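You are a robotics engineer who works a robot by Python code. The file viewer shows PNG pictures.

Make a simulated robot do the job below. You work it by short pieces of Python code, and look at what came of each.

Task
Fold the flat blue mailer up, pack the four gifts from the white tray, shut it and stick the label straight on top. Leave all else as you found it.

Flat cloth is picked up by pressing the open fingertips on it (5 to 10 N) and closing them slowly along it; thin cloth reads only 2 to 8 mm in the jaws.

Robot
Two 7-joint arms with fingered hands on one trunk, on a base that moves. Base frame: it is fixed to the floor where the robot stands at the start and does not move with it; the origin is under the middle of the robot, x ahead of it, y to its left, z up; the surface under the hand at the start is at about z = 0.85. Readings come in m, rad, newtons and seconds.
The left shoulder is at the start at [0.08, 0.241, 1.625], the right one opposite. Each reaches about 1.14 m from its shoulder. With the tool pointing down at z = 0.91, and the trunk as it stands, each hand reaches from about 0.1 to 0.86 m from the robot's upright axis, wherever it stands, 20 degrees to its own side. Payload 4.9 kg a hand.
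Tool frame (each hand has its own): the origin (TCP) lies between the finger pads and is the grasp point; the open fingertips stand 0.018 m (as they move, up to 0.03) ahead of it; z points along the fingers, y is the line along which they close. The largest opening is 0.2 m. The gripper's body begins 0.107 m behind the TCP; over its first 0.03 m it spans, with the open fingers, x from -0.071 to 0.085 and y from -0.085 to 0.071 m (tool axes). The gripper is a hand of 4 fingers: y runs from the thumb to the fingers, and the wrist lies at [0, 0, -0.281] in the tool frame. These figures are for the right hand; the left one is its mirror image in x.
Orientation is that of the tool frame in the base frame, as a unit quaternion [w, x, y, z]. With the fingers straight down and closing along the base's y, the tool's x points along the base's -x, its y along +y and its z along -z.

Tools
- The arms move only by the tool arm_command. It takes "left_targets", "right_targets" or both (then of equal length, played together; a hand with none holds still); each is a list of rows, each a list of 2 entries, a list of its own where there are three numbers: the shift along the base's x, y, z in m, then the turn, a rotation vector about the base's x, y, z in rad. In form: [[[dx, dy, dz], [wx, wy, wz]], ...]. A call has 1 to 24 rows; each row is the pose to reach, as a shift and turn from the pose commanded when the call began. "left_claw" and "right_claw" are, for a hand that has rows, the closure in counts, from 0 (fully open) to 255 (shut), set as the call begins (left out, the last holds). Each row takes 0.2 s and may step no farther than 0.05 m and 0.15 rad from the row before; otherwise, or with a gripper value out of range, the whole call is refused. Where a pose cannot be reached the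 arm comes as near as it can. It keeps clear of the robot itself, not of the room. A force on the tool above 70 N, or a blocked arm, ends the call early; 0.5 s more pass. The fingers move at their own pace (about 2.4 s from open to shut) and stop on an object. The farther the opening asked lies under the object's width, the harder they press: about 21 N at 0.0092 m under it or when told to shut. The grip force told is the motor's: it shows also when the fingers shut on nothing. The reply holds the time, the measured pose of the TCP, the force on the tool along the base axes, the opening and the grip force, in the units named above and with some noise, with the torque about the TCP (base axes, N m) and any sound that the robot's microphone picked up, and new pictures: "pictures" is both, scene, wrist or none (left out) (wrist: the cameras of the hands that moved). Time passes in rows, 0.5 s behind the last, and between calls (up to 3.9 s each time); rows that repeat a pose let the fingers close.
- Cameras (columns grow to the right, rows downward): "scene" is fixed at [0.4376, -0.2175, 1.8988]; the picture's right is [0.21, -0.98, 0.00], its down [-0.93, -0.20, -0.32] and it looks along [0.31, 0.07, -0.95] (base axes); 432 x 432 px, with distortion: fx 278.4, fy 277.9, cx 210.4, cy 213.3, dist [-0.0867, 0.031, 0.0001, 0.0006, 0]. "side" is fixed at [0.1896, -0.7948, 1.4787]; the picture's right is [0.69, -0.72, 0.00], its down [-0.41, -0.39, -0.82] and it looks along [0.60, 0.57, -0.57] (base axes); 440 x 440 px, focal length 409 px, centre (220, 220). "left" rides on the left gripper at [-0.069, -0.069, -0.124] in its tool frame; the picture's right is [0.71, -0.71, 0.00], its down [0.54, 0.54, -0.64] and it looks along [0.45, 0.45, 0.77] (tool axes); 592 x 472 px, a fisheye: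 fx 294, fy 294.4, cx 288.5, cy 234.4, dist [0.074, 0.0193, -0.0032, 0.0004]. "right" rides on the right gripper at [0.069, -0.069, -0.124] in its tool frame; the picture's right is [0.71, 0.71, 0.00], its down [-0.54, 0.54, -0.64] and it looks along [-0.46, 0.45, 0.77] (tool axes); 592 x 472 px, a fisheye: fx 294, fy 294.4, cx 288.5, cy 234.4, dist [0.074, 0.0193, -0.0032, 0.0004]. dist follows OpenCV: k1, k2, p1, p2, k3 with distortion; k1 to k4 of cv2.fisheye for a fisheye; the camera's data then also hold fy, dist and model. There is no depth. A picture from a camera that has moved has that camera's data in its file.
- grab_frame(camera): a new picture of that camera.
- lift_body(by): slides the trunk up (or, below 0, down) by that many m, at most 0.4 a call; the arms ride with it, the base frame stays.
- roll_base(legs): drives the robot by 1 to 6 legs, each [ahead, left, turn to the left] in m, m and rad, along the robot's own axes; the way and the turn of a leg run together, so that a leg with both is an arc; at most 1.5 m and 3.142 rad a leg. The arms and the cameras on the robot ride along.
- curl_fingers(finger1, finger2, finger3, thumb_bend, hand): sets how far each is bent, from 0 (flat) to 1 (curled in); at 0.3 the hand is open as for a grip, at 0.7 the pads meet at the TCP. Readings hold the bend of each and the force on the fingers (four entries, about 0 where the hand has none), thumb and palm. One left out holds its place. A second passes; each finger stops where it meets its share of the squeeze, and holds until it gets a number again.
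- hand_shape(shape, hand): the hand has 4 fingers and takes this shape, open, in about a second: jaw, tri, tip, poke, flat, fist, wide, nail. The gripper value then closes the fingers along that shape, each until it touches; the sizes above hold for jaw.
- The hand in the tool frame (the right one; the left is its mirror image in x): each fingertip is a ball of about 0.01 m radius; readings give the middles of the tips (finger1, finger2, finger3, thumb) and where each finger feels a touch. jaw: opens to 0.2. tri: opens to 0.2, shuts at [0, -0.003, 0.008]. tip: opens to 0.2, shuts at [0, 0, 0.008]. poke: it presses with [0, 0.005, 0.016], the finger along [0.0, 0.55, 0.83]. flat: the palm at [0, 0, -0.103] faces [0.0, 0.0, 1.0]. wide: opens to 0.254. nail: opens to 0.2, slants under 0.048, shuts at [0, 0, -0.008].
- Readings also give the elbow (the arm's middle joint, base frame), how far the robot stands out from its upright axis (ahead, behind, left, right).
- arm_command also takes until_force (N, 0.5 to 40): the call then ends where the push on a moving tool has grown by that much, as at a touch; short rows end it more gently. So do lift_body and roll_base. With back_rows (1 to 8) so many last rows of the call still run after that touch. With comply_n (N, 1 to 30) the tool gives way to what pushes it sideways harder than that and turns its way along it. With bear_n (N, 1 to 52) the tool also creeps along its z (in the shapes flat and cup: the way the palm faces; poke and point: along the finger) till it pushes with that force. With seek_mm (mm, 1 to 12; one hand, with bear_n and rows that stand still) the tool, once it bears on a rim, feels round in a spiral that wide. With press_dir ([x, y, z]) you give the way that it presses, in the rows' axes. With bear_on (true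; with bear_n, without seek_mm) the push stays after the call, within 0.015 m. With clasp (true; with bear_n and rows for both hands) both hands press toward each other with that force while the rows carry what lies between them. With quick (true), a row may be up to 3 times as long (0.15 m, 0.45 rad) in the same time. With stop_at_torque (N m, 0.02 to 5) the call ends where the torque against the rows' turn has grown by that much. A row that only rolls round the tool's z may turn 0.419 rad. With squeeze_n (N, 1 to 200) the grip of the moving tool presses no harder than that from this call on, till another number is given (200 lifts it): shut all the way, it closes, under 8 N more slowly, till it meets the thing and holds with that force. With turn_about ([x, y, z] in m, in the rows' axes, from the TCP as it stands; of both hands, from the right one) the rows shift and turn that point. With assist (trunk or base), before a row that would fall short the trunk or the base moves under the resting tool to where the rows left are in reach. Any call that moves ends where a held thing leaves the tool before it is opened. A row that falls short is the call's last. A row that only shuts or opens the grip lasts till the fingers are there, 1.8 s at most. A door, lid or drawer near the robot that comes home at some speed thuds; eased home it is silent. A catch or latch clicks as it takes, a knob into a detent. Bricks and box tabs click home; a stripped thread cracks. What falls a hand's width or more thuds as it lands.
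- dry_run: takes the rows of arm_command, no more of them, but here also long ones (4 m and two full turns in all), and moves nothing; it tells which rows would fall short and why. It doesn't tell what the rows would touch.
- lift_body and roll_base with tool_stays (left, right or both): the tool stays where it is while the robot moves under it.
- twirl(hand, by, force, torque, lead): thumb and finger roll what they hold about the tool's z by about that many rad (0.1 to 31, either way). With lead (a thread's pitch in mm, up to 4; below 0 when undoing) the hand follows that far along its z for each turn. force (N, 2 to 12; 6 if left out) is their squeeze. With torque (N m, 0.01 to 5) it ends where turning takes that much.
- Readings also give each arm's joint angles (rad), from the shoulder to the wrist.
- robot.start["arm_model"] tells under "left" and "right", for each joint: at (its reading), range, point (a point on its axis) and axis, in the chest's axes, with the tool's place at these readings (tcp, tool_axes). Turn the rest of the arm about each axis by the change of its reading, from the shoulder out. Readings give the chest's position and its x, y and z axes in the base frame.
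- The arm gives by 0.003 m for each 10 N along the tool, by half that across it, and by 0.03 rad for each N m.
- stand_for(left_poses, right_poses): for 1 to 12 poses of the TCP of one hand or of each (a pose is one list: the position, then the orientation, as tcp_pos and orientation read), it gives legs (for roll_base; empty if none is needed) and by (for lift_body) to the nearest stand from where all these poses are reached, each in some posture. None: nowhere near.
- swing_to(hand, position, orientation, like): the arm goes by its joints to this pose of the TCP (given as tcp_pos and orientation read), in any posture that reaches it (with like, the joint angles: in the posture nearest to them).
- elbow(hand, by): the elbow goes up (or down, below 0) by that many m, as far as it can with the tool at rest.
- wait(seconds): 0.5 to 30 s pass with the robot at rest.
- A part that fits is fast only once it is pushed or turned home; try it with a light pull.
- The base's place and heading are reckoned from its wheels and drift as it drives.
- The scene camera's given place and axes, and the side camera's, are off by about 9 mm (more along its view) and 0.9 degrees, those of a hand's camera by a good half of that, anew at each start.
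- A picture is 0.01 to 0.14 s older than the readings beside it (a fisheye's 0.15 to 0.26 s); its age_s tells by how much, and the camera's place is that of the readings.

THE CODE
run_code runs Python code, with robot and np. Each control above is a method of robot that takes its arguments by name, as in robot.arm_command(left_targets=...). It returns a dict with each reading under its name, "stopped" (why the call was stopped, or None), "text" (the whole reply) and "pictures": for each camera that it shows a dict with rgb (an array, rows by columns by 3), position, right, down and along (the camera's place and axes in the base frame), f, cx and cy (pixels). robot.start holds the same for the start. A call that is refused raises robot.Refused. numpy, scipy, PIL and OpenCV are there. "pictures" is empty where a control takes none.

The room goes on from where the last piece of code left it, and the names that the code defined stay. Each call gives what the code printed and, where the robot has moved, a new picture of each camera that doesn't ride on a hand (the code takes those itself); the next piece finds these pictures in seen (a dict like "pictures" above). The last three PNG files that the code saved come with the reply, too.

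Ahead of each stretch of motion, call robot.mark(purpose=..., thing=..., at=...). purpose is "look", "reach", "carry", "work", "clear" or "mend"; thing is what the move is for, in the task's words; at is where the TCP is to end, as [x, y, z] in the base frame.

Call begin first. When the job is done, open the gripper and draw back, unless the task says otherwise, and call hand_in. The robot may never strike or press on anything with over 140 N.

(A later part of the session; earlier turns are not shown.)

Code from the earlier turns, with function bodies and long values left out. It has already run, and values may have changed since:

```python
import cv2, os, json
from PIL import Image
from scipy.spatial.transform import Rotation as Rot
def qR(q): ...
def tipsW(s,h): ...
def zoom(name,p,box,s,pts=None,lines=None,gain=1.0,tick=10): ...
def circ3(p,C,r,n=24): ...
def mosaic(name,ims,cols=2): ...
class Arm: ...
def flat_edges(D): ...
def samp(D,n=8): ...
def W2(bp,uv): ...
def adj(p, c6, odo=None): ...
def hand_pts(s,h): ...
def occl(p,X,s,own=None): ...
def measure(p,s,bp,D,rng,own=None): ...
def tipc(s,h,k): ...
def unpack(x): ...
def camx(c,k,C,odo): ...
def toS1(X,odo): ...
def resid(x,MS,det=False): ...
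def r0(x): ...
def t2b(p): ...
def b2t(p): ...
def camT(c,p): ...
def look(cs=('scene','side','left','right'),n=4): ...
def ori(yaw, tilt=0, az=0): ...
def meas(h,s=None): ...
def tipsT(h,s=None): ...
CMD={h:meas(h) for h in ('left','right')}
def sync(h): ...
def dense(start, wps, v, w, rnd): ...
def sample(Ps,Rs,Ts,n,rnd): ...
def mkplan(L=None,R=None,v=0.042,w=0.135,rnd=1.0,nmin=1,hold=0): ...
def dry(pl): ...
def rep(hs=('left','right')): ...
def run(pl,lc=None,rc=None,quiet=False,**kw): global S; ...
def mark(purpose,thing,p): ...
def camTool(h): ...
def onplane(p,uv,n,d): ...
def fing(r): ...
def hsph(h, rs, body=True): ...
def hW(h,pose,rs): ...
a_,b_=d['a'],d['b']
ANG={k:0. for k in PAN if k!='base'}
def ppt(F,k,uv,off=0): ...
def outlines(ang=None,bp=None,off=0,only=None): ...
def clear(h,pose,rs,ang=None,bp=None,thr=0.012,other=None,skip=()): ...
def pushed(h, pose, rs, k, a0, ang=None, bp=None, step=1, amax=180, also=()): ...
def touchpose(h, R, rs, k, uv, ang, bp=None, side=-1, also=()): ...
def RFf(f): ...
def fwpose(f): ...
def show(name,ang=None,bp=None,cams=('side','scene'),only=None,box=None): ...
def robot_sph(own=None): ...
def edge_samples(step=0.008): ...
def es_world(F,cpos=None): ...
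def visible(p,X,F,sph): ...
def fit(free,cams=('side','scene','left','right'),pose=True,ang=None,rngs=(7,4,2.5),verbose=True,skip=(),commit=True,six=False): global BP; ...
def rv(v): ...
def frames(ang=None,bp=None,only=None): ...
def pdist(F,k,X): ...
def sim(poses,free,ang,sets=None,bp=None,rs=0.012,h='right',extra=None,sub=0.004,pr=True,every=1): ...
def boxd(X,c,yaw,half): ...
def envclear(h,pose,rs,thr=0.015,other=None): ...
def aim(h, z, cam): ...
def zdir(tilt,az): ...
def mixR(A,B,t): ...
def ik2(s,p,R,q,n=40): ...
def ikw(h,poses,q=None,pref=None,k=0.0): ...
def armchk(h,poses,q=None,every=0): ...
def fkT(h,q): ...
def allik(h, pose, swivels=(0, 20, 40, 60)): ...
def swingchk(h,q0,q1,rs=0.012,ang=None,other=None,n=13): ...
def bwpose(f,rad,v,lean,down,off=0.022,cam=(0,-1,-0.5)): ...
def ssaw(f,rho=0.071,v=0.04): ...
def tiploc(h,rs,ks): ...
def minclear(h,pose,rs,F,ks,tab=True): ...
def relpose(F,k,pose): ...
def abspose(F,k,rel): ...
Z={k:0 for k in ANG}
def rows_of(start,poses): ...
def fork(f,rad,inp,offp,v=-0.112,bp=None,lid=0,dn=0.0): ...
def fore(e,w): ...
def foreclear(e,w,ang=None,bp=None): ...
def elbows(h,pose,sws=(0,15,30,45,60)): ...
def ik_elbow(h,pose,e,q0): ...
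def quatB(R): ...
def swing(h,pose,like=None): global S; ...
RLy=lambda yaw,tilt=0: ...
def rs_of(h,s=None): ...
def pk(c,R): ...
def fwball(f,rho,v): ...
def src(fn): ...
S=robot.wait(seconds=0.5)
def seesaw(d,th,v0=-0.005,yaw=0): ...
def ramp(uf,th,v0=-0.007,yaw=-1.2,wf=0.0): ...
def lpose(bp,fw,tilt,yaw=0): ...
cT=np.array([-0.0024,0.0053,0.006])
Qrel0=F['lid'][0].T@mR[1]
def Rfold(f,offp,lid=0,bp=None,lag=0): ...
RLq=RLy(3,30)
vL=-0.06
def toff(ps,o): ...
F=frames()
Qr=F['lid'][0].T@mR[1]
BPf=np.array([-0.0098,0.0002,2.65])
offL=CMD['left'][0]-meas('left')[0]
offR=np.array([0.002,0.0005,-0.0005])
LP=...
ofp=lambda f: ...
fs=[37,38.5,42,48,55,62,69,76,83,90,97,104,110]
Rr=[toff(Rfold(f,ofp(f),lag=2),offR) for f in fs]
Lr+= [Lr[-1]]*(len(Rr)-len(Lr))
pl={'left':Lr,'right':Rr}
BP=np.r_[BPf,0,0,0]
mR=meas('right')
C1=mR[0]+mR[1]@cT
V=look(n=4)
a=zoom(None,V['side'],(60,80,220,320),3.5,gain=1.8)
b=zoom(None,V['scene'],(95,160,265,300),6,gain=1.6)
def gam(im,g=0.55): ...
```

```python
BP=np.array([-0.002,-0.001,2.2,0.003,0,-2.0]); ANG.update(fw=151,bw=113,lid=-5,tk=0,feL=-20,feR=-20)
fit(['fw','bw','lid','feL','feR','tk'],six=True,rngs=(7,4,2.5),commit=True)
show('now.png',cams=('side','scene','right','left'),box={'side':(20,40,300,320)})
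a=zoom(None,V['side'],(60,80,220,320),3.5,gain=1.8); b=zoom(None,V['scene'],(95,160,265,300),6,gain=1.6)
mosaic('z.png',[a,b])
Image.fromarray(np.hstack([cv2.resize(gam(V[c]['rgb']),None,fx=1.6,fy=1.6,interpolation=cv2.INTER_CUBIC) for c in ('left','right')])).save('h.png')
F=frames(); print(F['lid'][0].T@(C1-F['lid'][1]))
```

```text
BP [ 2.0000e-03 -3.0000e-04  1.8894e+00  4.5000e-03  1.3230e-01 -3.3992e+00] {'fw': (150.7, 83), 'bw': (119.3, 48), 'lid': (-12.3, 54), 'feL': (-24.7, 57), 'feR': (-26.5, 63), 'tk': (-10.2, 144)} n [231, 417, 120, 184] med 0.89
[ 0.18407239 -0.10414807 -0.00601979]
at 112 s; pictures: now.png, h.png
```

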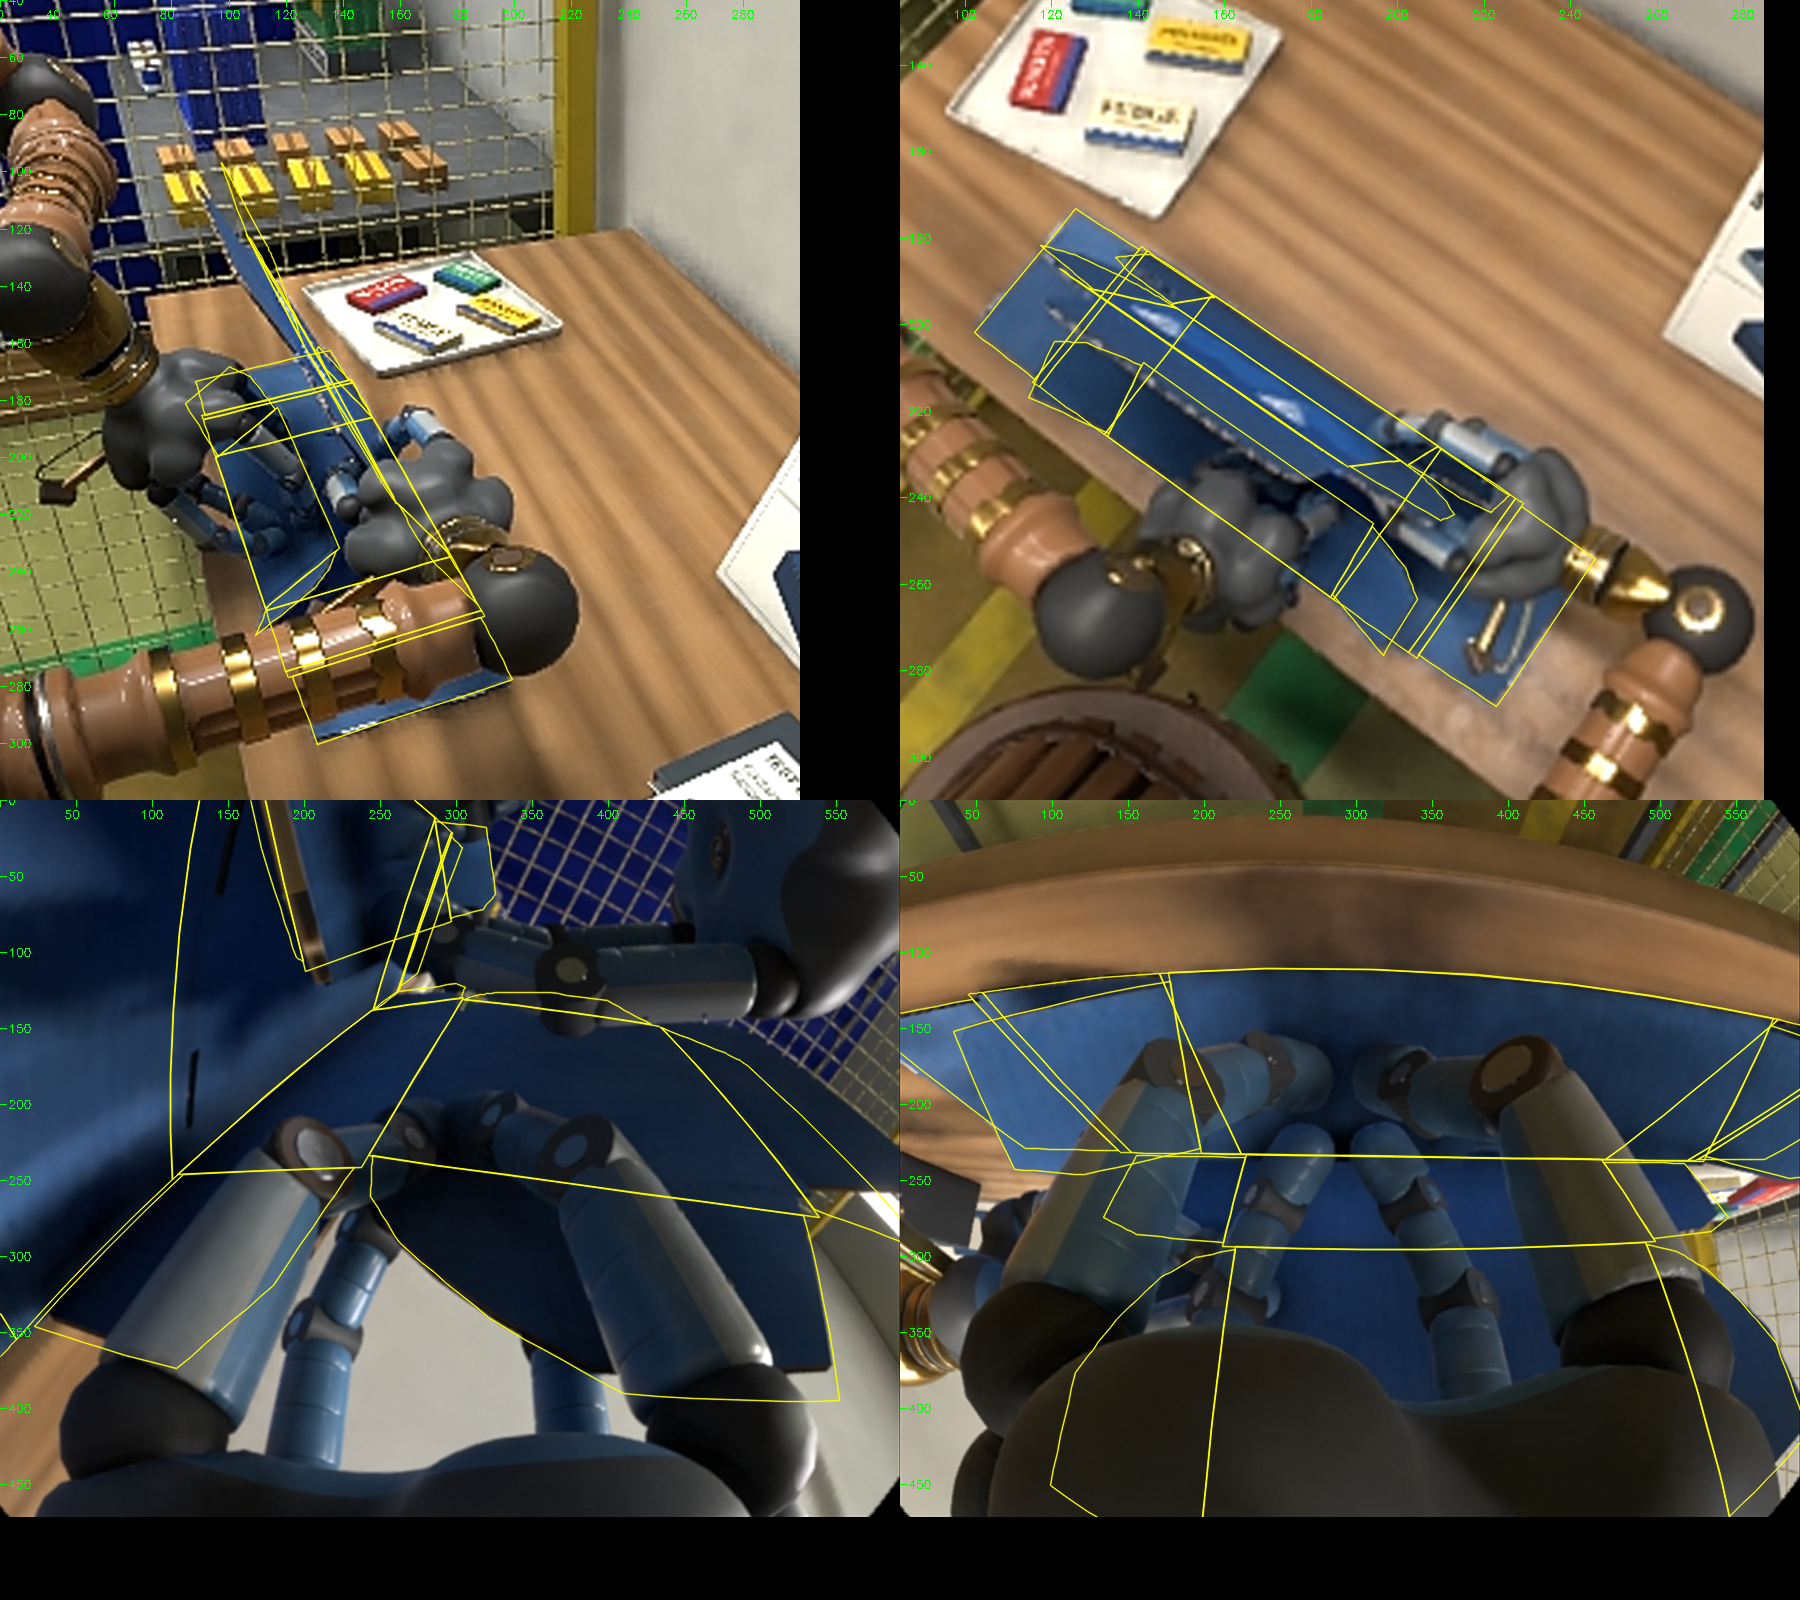

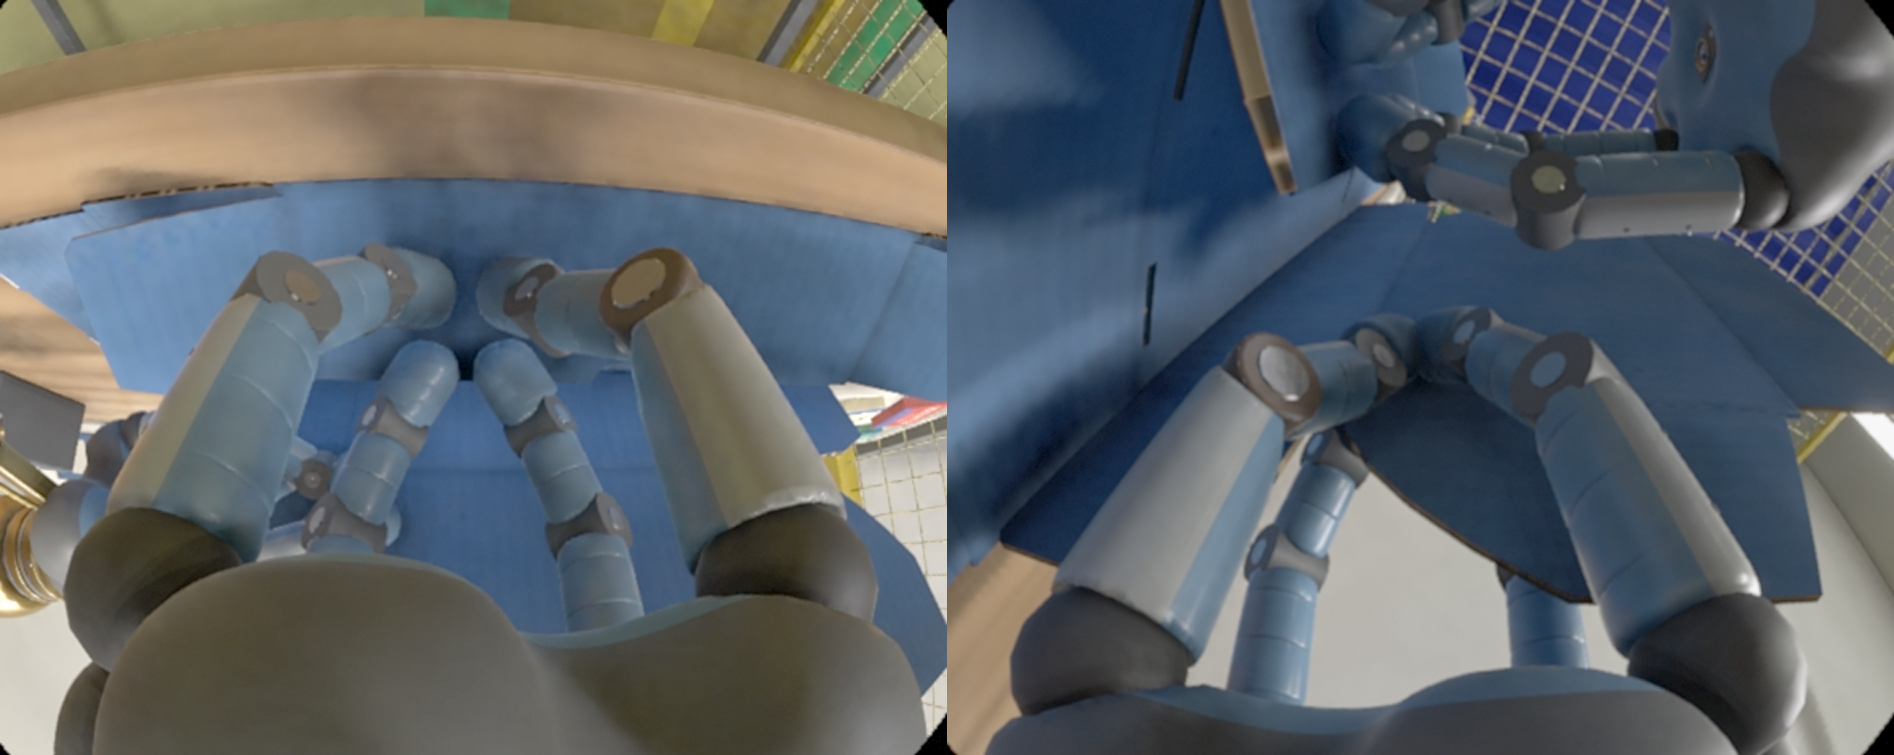

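```python
BPf=np.array([0.002,-0.0003,1.9])
LP={f:(touchpose('left',RLq,[0.02]*4,'fw',(-b_-0.054,vL),{**Z,'fw':f},BPf),RLq) for f in (80,90,100,110,120,130,140,145,150)}
print(CMD['left'][0],meas('left')[0],{f:LP[f][0].round(4) for f in LP})
# candidates for the left hand's waiting pose
for nm,ps in {'a':((-0.17,0.31,0.09),RLy(3,0)),'b':((-0.17,0.31,0.09),RLy(-45,15)),'c':((-0.15,0.30,0.09),RLy(-90,15)),'d':((-0.17,0.29,0.09),aim('left',zdir(15,-90),(-1,0,0))),'e':((-0.17,0.29,0.09),aim('left',zdir(15,-90),(-1,1,0)))}.items():
    CM=CMD['left']; pl=mkplan(L=[((-0.16,-0.06,0.075),RLy(3,20)),((-0.17,0.15,0.085),mixR(RLy(3,15),ps[1],0.5)),ps])
    print(nm); armchk('left',pl['left'])
```

```text
[-0.0493101  -0.06162482  0.04465891] [-0.04661035 -0.06388     0.04870009] {80: array([-0.1202, -0.0645,  0.0565]), 90: array([-0.1078, -0.0641,  0.0624]), 100: array([-0.0966, -0.0637,  0.0659]), 110: array([-0.0845, -0.0633,  0.0669]), 120: array([-0.0726, -0.0629,  0.0654]), 130: array([-0.0613, -0.0625,  0.0617]), 140: array([-0.0508, -0.0622,  0.0554]), 145: array([-0.0459, -0.062 ,  0.0513]), 150: array([-0.0418, -0.0619,  0.0471])}
a
left forearm-trunk 0.309 ik err 0.0002 last q [ 1.44  1.35 -2.16  2.37  0.98 -1.35  0.31] elbow [-0.4   0.64  0.48] max|v| 0.64 min elbow w 0.28
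b
left forearm-trunk 0.303 ik err 0.0001 last q [ 1.27  1.76 -2.51  2.41  0.68 -0.62 -0.11] elbow [-0.33  0.63  0.66] max|v| 0.63 min elbow w 0.28
c
left forearm-trunk 0.303 ik err 0.0045 last q [ 1.04  1.88 -2.57  2.26  1.27 -0.38 -1.23] elbow [-0.25  0.58  0.71] max|v| 0.59 min elbow w 0.28
d
left forearm-trunk 0.309 ik err 0.0002 last q [ 1.51  1.43 -2.19  2.31  1.2  -1.03  0.07] elbow [-0.43  0.65  0.52] max|v| 0.65 min elbow w 0.28
e
left forearm-trunk 0.306 ik err 0.0001 last q [ 1.24  1.73 -2.41  2.31  1.21 -0.63 -0.49] elbow [-0.32  0.63  0.64] max|v| 0.63 min elbow w 0.28
at 112 s; pictures: none, as the robot has not moved
```

```python
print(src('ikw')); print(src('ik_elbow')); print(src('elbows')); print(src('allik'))
for dz in (0.1,0.17,0.25):
  for nm,ps in {'a':((-0.17,0.31,0.09),RLy(3,0)),'b':((-0.17,0.24,0.03),RLy(3,0)),'c':((-0.07,0.14,0.05),RLy(3,0)),'d':((-0.15,0.26,0.03),RLy(-30,30))}.items():
    pl=mkplan(L=[((-0.16,-0.06,0.075-dz),RLy(3,20)),(np.array(ps[0])-[0,0,dz],ps[1])])
    print(dz,nm,end=' '); armchk('left',pl['left'])
```

```text
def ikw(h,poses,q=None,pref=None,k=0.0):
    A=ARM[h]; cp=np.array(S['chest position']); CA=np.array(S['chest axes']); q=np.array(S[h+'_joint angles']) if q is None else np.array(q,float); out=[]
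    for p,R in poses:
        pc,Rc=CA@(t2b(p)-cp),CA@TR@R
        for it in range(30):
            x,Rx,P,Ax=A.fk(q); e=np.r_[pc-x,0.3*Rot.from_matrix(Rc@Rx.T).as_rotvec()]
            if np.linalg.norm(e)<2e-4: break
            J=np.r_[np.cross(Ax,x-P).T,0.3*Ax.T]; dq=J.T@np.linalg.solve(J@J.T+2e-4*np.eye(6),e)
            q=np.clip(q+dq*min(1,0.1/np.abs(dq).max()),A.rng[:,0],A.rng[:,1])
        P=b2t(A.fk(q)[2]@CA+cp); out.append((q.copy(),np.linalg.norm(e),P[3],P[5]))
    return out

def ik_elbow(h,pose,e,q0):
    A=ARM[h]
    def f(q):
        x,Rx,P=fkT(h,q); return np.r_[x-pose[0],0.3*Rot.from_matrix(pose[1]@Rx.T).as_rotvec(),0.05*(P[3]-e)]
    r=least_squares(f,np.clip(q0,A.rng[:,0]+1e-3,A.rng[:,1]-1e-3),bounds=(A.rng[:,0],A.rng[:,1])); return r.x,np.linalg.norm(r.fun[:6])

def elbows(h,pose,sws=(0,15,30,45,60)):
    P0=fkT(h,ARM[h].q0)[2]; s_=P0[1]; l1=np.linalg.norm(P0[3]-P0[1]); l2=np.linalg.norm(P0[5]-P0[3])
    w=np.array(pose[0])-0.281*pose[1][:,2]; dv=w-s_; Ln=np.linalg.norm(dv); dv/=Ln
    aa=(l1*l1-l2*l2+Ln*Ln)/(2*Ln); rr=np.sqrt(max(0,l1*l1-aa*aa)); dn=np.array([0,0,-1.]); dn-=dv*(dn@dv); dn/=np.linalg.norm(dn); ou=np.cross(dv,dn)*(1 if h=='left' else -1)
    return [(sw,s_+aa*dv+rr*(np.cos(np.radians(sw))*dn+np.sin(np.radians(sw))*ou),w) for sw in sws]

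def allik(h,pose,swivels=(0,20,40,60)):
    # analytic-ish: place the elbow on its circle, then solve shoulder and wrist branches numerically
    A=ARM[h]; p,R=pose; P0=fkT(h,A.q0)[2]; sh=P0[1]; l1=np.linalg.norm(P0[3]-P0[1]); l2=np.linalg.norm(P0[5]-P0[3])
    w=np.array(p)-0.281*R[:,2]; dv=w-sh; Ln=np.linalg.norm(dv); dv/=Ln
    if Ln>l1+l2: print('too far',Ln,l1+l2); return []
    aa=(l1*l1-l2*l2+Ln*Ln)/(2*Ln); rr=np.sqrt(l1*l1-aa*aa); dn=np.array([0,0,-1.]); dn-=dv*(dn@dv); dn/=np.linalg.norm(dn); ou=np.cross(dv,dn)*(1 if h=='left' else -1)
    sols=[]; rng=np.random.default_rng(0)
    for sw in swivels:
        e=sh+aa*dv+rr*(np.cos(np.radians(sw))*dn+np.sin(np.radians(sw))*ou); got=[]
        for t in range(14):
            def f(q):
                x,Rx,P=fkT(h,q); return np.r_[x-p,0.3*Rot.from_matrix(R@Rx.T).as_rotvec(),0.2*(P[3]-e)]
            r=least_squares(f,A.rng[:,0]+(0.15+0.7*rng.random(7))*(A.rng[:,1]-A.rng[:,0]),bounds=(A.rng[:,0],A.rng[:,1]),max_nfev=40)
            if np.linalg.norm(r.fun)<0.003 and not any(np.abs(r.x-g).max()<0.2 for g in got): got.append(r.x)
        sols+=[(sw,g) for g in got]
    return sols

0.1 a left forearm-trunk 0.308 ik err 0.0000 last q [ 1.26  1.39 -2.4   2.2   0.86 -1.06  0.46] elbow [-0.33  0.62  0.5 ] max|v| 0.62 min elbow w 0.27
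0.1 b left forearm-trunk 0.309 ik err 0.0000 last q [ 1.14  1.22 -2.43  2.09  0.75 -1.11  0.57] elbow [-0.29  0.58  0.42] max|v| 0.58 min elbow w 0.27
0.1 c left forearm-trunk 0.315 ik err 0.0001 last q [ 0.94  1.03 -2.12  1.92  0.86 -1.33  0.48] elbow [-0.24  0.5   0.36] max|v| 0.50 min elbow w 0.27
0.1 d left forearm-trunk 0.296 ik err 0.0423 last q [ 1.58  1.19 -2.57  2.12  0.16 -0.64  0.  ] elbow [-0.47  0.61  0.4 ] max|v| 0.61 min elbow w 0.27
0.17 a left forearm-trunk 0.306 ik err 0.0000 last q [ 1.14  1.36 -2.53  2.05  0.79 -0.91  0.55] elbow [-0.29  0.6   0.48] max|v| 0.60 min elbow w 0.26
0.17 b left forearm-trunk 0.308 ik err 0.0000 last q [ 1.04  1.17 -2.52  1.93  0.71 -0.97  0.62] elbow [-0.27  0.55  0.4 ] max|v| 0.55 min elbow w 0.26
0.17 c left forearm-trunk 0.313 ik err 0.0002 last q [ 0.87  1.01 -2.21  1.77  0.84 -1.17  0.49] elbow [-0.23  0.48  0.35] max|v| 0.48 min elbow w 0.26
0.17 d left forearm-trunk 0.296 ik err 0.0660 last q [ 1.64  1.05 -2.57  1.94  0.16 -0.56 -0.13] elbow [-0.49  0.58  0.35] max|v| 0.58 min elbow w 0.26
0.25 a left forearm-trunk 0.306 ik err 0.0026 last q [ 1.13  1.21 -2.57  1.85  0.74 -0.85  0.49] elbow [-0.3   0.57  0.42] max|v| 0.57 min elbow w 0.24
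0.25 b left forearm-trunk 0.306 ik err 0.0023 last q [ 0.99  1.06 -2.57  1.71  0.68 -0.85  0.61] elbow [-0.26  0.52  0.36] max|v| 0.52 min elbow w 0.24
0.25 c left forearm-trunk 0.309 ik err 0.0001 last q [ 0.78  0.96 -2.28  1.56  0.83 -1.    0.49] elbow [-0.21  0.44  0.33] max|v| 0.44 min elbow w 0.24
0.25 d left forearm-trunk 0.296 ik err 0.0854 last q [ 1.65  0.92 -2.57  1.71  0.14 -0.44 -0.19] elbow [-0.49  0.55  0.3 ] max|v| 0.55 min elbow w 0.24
at 112 s; pictures: none, as the robot has not moved
```

```python
offR=np.array([-0.001,0.0005,-0.001])
bp0=BPf.copy(); bp1=np.array([-0.012,-0.15,1.0])
Lr=[toff(LP[145],[-0.007,0,-0.001]),toff(LP[130],[-0.005,0,0]),toff(LP[120],[-0.006,0,0.001]),toff(LP[100],[0.002,0,0.002]),toff(LP[90],[-0.004,0,0.004]),(np.array([-0.135,-0.058,0.069]),RLy(3,28))]
for t in np.linspace(0,1,8)[1:]:
    Lr.append((np.array([np.interp(t,[0,0.15,0.4,1],[-0.135,-0.158,-0.172,-0.175]),-0.058+0.21*(t if t>0.2 else t*t/0.2),0.069+0.021*t]),RLy(3-10*t,28-20*t)))
Rr=[];bps=[];fs=[]
for i in range(len(Lr)):
    f=np.interp(i,[0,1,3,6,12],[119,121,124,127,129]); t=np.clip((i-5)/7,0,1); t=t*t*(3-2*t)*0.5+0.5*t
    bp=bp0+(bp1-bp0)*t; bps.append(bp); fs.append(f)
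    Rr.append(toff(Rfold(f,np.interp(f,[119,129],[-8,-13]),lid=-7,bp=bp),offR))
print(CMD['right'][0],Rr[0][0],Rot.from_matrix(Rr[0][1]@CMD['right'][1].T).as_rotvec(degrees=True))
for i in range(len(Lr)):
    fwa=np.interp(i,[0,1,2,3,4],[143,128,117,102,88]); A_={**Z,'fw':fwa,'bw':fs[i],'lid':-5,'feL':-20,'feR':-20}
    print(i,Lr[i][0].round(3),Rr[i][0].round(3),clear('left',Lr[i],[0.02]*4,A_,bps[i],thr=0.015,other=hW('right',Rr[i],[0.015]*4)),clear('right',Rr[i],[0.015]*4,A_,bps[i],thr=0.01,skip=('lid','bw')))
pl={'left':Lr,'right':Rr}; dry(pl); armchk('left',Lr); armchk('right',Rr)
```

```text
[ 0.03904848 -0.10964747  0.09793232] [ 0.03437871 -0.1112394   0.09164648] [-0.23187035 -4.01218074  0.32446007]
0 [-0.053 -0.062  0.05 ] [ 0.034 -0.111  0.092] {'fw': (1, 'f2 tip'), 'other': (23, 'f2 prox', 'f1 tip')} {'beR': (6, 'f3 tip'), 'lfR': (0, 'f3 tip')}
1 [-0.066 -0.063  0.062] [ 0.031 -0.111  0.09 ] {'fw': (2, 'f2 tip'), 'other': (34, 'f2 prox', 'f1 mid')} {'beR': (6, 'f3 tip'), 'lfR': (0, 'f3 tip')}
2 [-0.079 -0.063  0.066] [ 0.029 -0.112  0.088] {'fw': (2, 'f2 tip')} {'beR': (7, 'f3 tip'), 'lfR': (0, 'f3 tip')}
3 [-0.095 -0.064  0.068] [ 0.027 -0.112  0.087] {'fw': (1, 'f2 tip')} {'beR': (7, 'f3 tip'), 'lfR': (0, 'f3 tip')}
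4 [-0.112 -0.064  0.066] [ 0.025 -0.112  0.086] {'fw': (2, 'f2 tip')} {'beR': (7, 'f3 tip'), 'lfR': (0, 'f3 tip')}
5 [-0.135 -0.058  0.069] [ 0.024 -0.112  0.085] {} {'beR': (7, 'f3 tip'), 'lfR': (0, 'f3 tip')}
6 [-0.157 -0.037  0.072] [ 0.021 -0.127  0.084] {} {'beR': (7, 'f3 tip'), 'lfR': (0, 'f3 tip')}
7 [-0.166  0.002  0.075] [ 0.018 -0.148  0.083] {} {'beR': (7, 'f3 tip'), 'lfR': (0, 'f3 tip')}
8 [-0.172  0.032  0.078] [ 0.015 -0.174  0.083] {} {'beR': (7, 'f3 tip'), 'lfR': (1, 'f3 tip')}
9 [-0.173  0.062  0.081] [ 0.012 -0.2    0.083] {} {'beR': (8, 'f3 tip'), 'lfR': (1, 'f3 tip')}
10 [-0.174  0.092  0.084] [ 0.009 -0.226  0.082] {} {'beR': (8, 'f3 tip'), 'lfR': (1, 'f3 tip')}
11 [-0.174  0.122  0.087] [ 0.006 -0.247  0.082] {} {'beR': (8, 'f3 tip'), 'lfR': (1, 'f3 tip')}
12 [-0.175  0.152  0.09 ] [ 0.004 -0.262  0.082] {} {'beR': (8, 'f3 tip'), 'lfR': (1, 'f3 tip')}
13 rows: every row is in reach
left fingertips at the last pose, as now bent (base frame): [[0.587, 0.214, 0.929], [0.613, 0.198, 0.933], [0.626, 0.223, 0.933], [0.602, 0.237, 0.929]]
right fingertips at the last pose, as now bent (base frame): [[0.587, -0.22, 0.933], [0.599, -0.224, 0.947], [0.611, -0.232, 0.929], [0.594, -0.226, 0.923]]
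left forearm-trunk 0.280 ik err 0.0001 last q [ 1.1   1.21 -2.21  2.47  0.71 -1.48  0.61] elbow [-0.27  0.56  0.42] max|v| 0.56 min elbow w 0.28
right forearm-trunk 0.407 ik err 0.0002 last q [ 1.18  0.39 -1.    1.34  1.61 -1.88 -1.51] elbow [-0.37 -0.43  0.2 ] max|v| 0.43 min elbow w 0.19
at 112 s; pictures: scene, side
```

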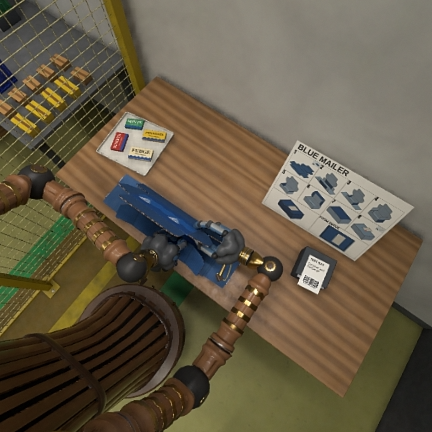

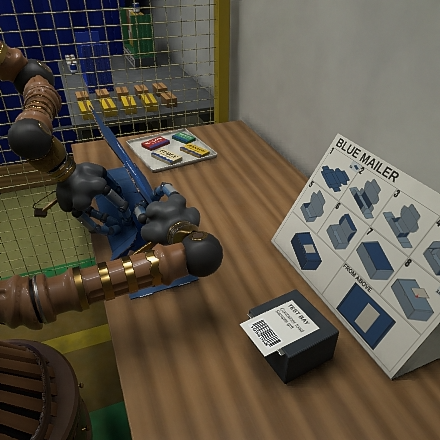

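```python
Lr=Lr[:6]
for t in np.linspace(0,1,8)[1:]:
    Lr.append((np.array([np.interp(t,[0,0.15,0.4,1],[-0.135,-0.158,-0.172,-0.175]),-0.058+0.19*(t if t>0.2 else t*t/0.2),0.069-0.004*t]),RLy(3-3*t,28-20*t)))
print([envclear('right',r,[0.015]*4,thr=0.03) for r in Rr[-3:]]); armchk('left',Lr)
pl={'left':Lr,'right':Rr}
mark('carry','blue mailer: slide it to the right by its lid',Rr[-1][0])
run(pl)
V=look(n=3); BP=np.r_[bp1,0,0,0]; ANG.update(fw=86,bw=128,lid=-3,tk=0,feL=-12,feR=-12)
show('now.png',cams=('side','scene','right','left'),box={'side':(20,100,320,400),'scene':(100,150,310,340)})
```

```text
[{'table': (26, 'th prox')}, {'table': (26, 'th prox')}, {'table': (26, 'th prox')}]
left forearm-trunk 0.280 ik err 0.0001 last q [ 1.07  1.11 -2.23  2.42  0.65 -1.54  0.72] elbow [-0.27  0.54  0.38] max|v| 0.54 min elbow w 0.28
L p [-0.1756  0.133   0.0655] z [ 0.14 -0.01 -0.99] F [-0.1  0.  -0.3] w 0.0191 g 0.1 ff [0.1, 0.0, 0.1, 0.0, 0.0, 0.0] q [1.08, 1.12, -2.24, 2.44, 0.64, -1.52, 0.73]
R p [ 0.0012 -0.2598  0.0825] z [-0.11  0.96 -0.26] F [-0.5  2.6  3.7] w 0.0092 g 18.3 ff [0.0, 7.0, 14.2, 0.1, 0.1, 0.0] q [1.22, 0.39, -1.03, 1.37, 1.62, -1.88, -1.5]
t 114.6 stopped: None ["left joints allow a turn about the tool's z of: [4.363, -2.967]", "right joints allow a turn about the tool's z of: [4.538, -1.396]"]
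at 115 s; pictures: scene, side, now.png
```

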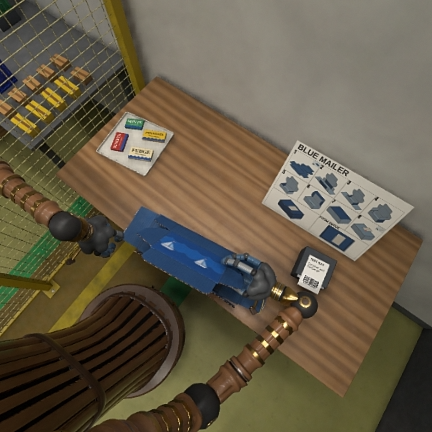

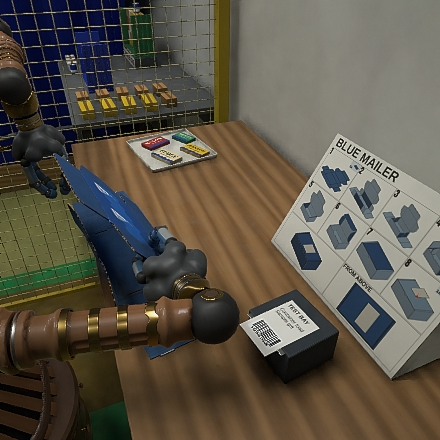

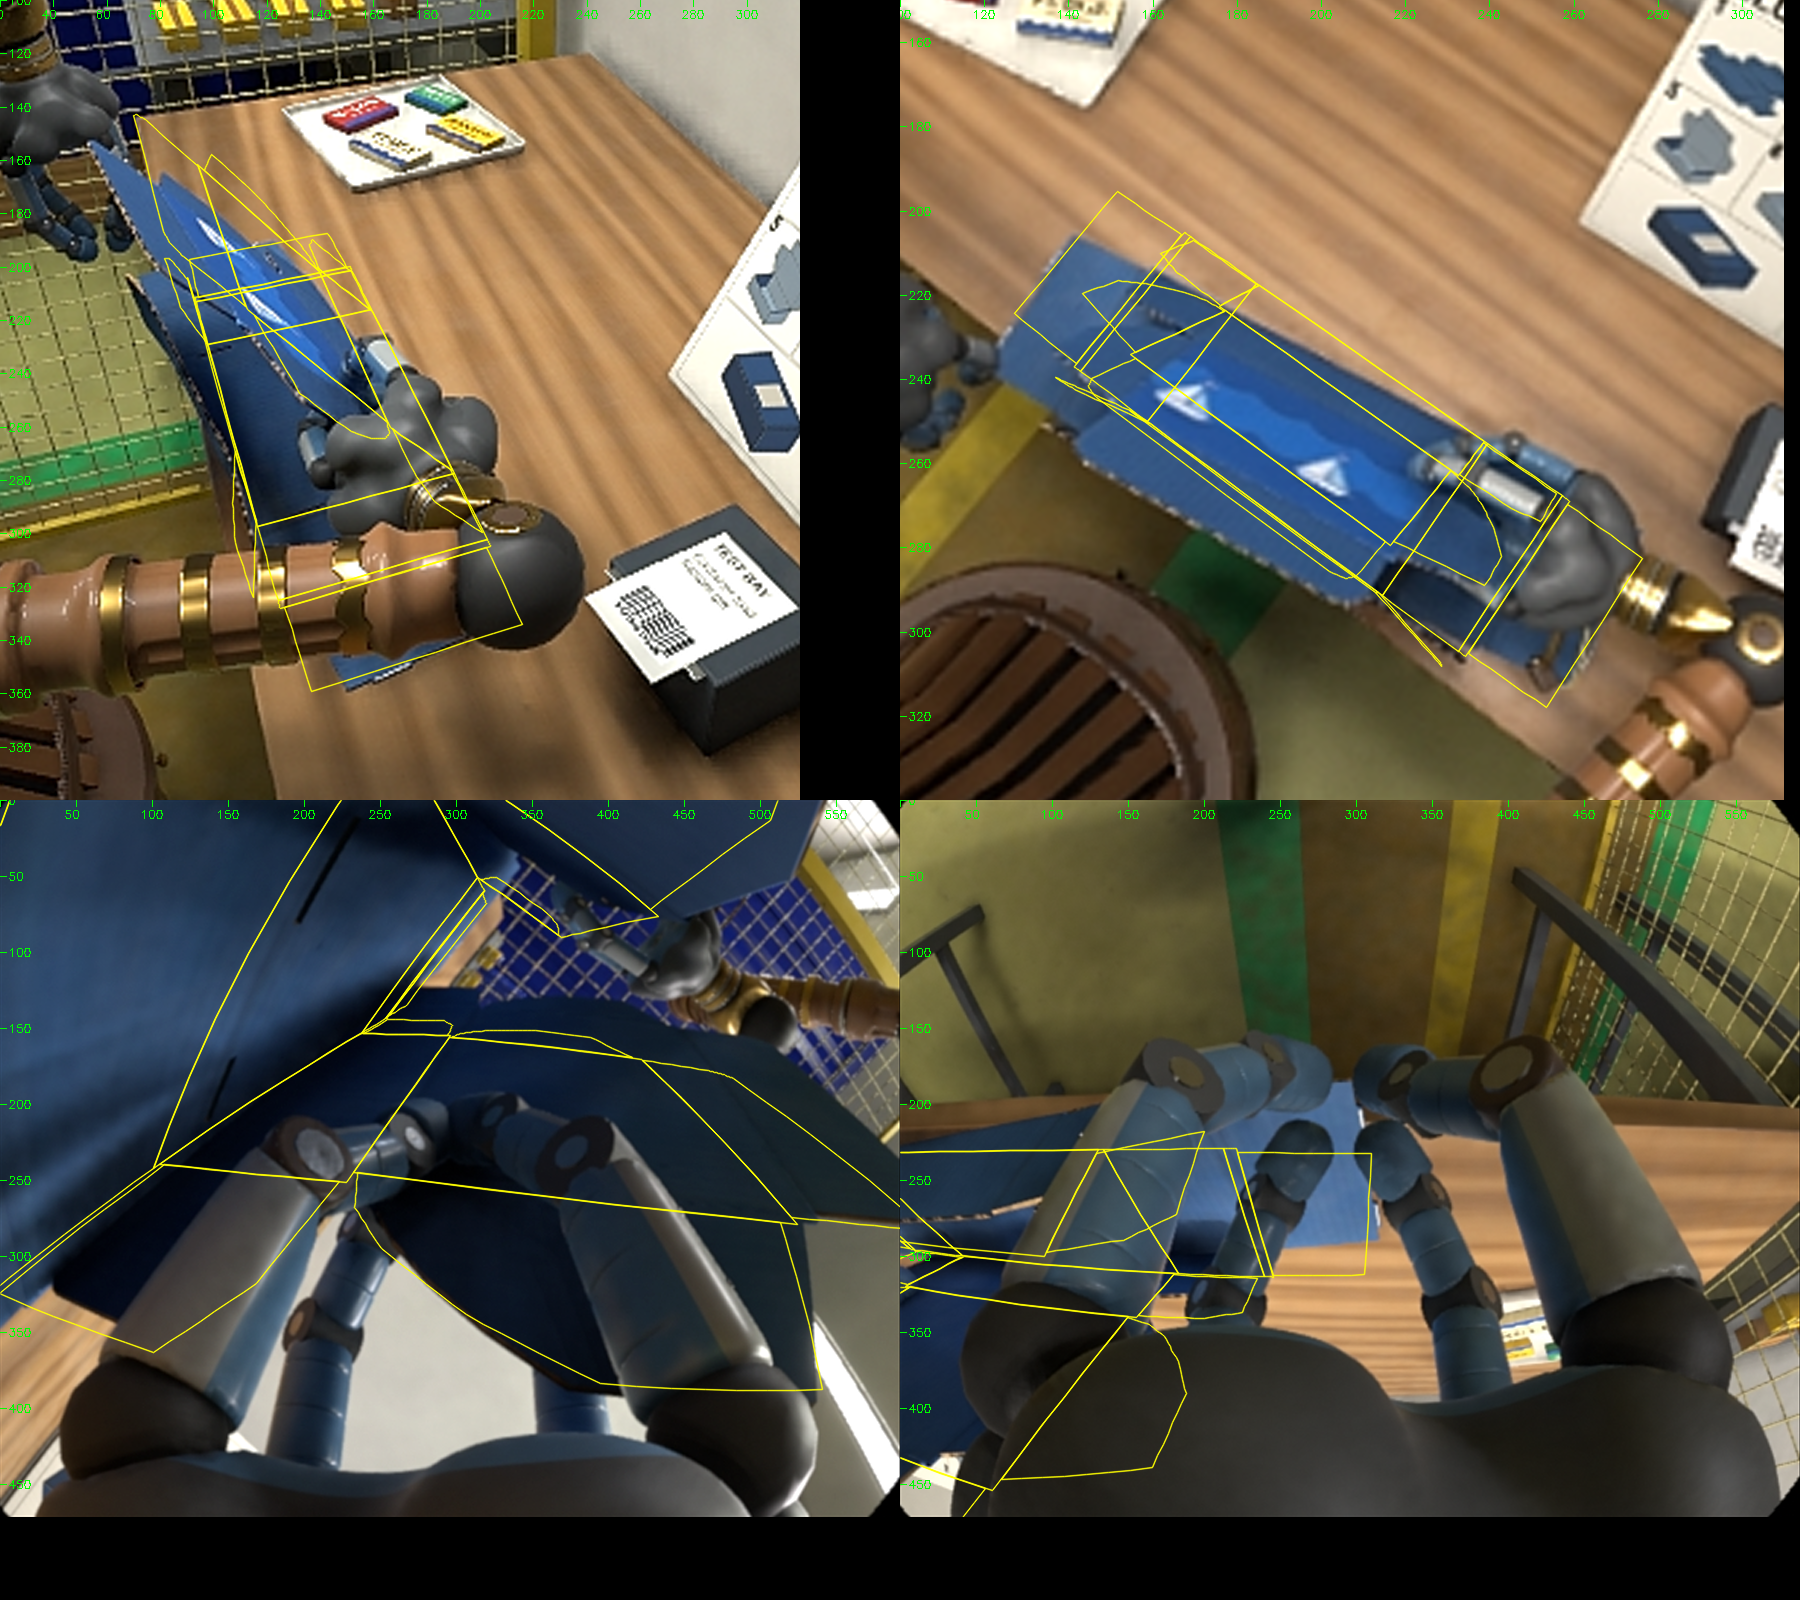

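```python
BP=np.array([-0.033,-0.148,9,0,0,0]); ANG.update(fw=82,bw=126,lid=2,tk=0,feL=-12,feR=-12)
fit(['fw','bw','lid','feL','feR'],six=True,rngs=(12,8,5,3,2.5),commit=True)
fit(['fw','bw','lid','feL','feR','tk','lfR','beR','soL','soR'],six=True,rngs=(4,2.5),commit=True)
BX={'side':(20,100,320,400),'scene':(100,150,310,340)}
show('now.png',cams=('side','scene','right','left'),box=BX)
F=frames(); mR=meas('right'); C1=mR[0]+mR[1]@cT; print('C in lid',F['lid'][0].T@(C1-F['lid'][1]),C1)
Qr=F['lid'][0].T@mR[1]; print('z in lid frame',Qr[:,2],'inp',np.degrees(np.arcsin(Qr[0,2])),'offp',np.degrees(np.arcsin(-Qr[2,2])))
print([ppt(F,'base',(uu,v)).round(4) for uu in (-b_,b_) for v in (-0.298,0.298)],S['right_moment'])
```

```text
BP [-3.1800e-02 -1.5150e-01  8.8515e+00  6.4000e-03  1.5890e-01  9.0020e-01] {'fw': (83.2, 123), 'bw': (129.1, 65), 'lid': (-0.2, 32), 'feL': (-6.8, 56), 'feR': (-7.7, 44)} n [294, 333, 96, 315] med 0.92
BP [-3.1800e-02 -1.5120e-01  9.0409e+00  6.0000e-03  4.2610e-01  9.7560e-01] {'fw': (83.3, 124), 'bw': (129.4, 63), 'lid': (-1.1, 27), 'feL': (-5.8, 55), 'feR': (-8.1, 45), 'tk': (2.3, 153), 'lfR': (2.2, 75), 'beR': (-1.0, 26), 'soL': (2.5, 54), 'soR': (1.6, 45)} n [287, 338, 96, 305] med 0.81
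C in lid [ 0.18380425 -0.10497724 -0.00030876] [ 0.00358342 -0.25246081  0.08560557]
z in lid frame [-0.24089039  0.96173945  0.13049542] inp -13.939098027739755 offp -7.498221391608297
[array([-0.0658, -0.4584,  0.0067]), array([-0.1594,  0.1302,  0.0111]), array([ 0.0958, -0.4326,  0.0039]), array([0.0022, 0.156 , 0.0083])] [0.02, -0.11, 0.04]
at 115 s; pictures: now.png
```

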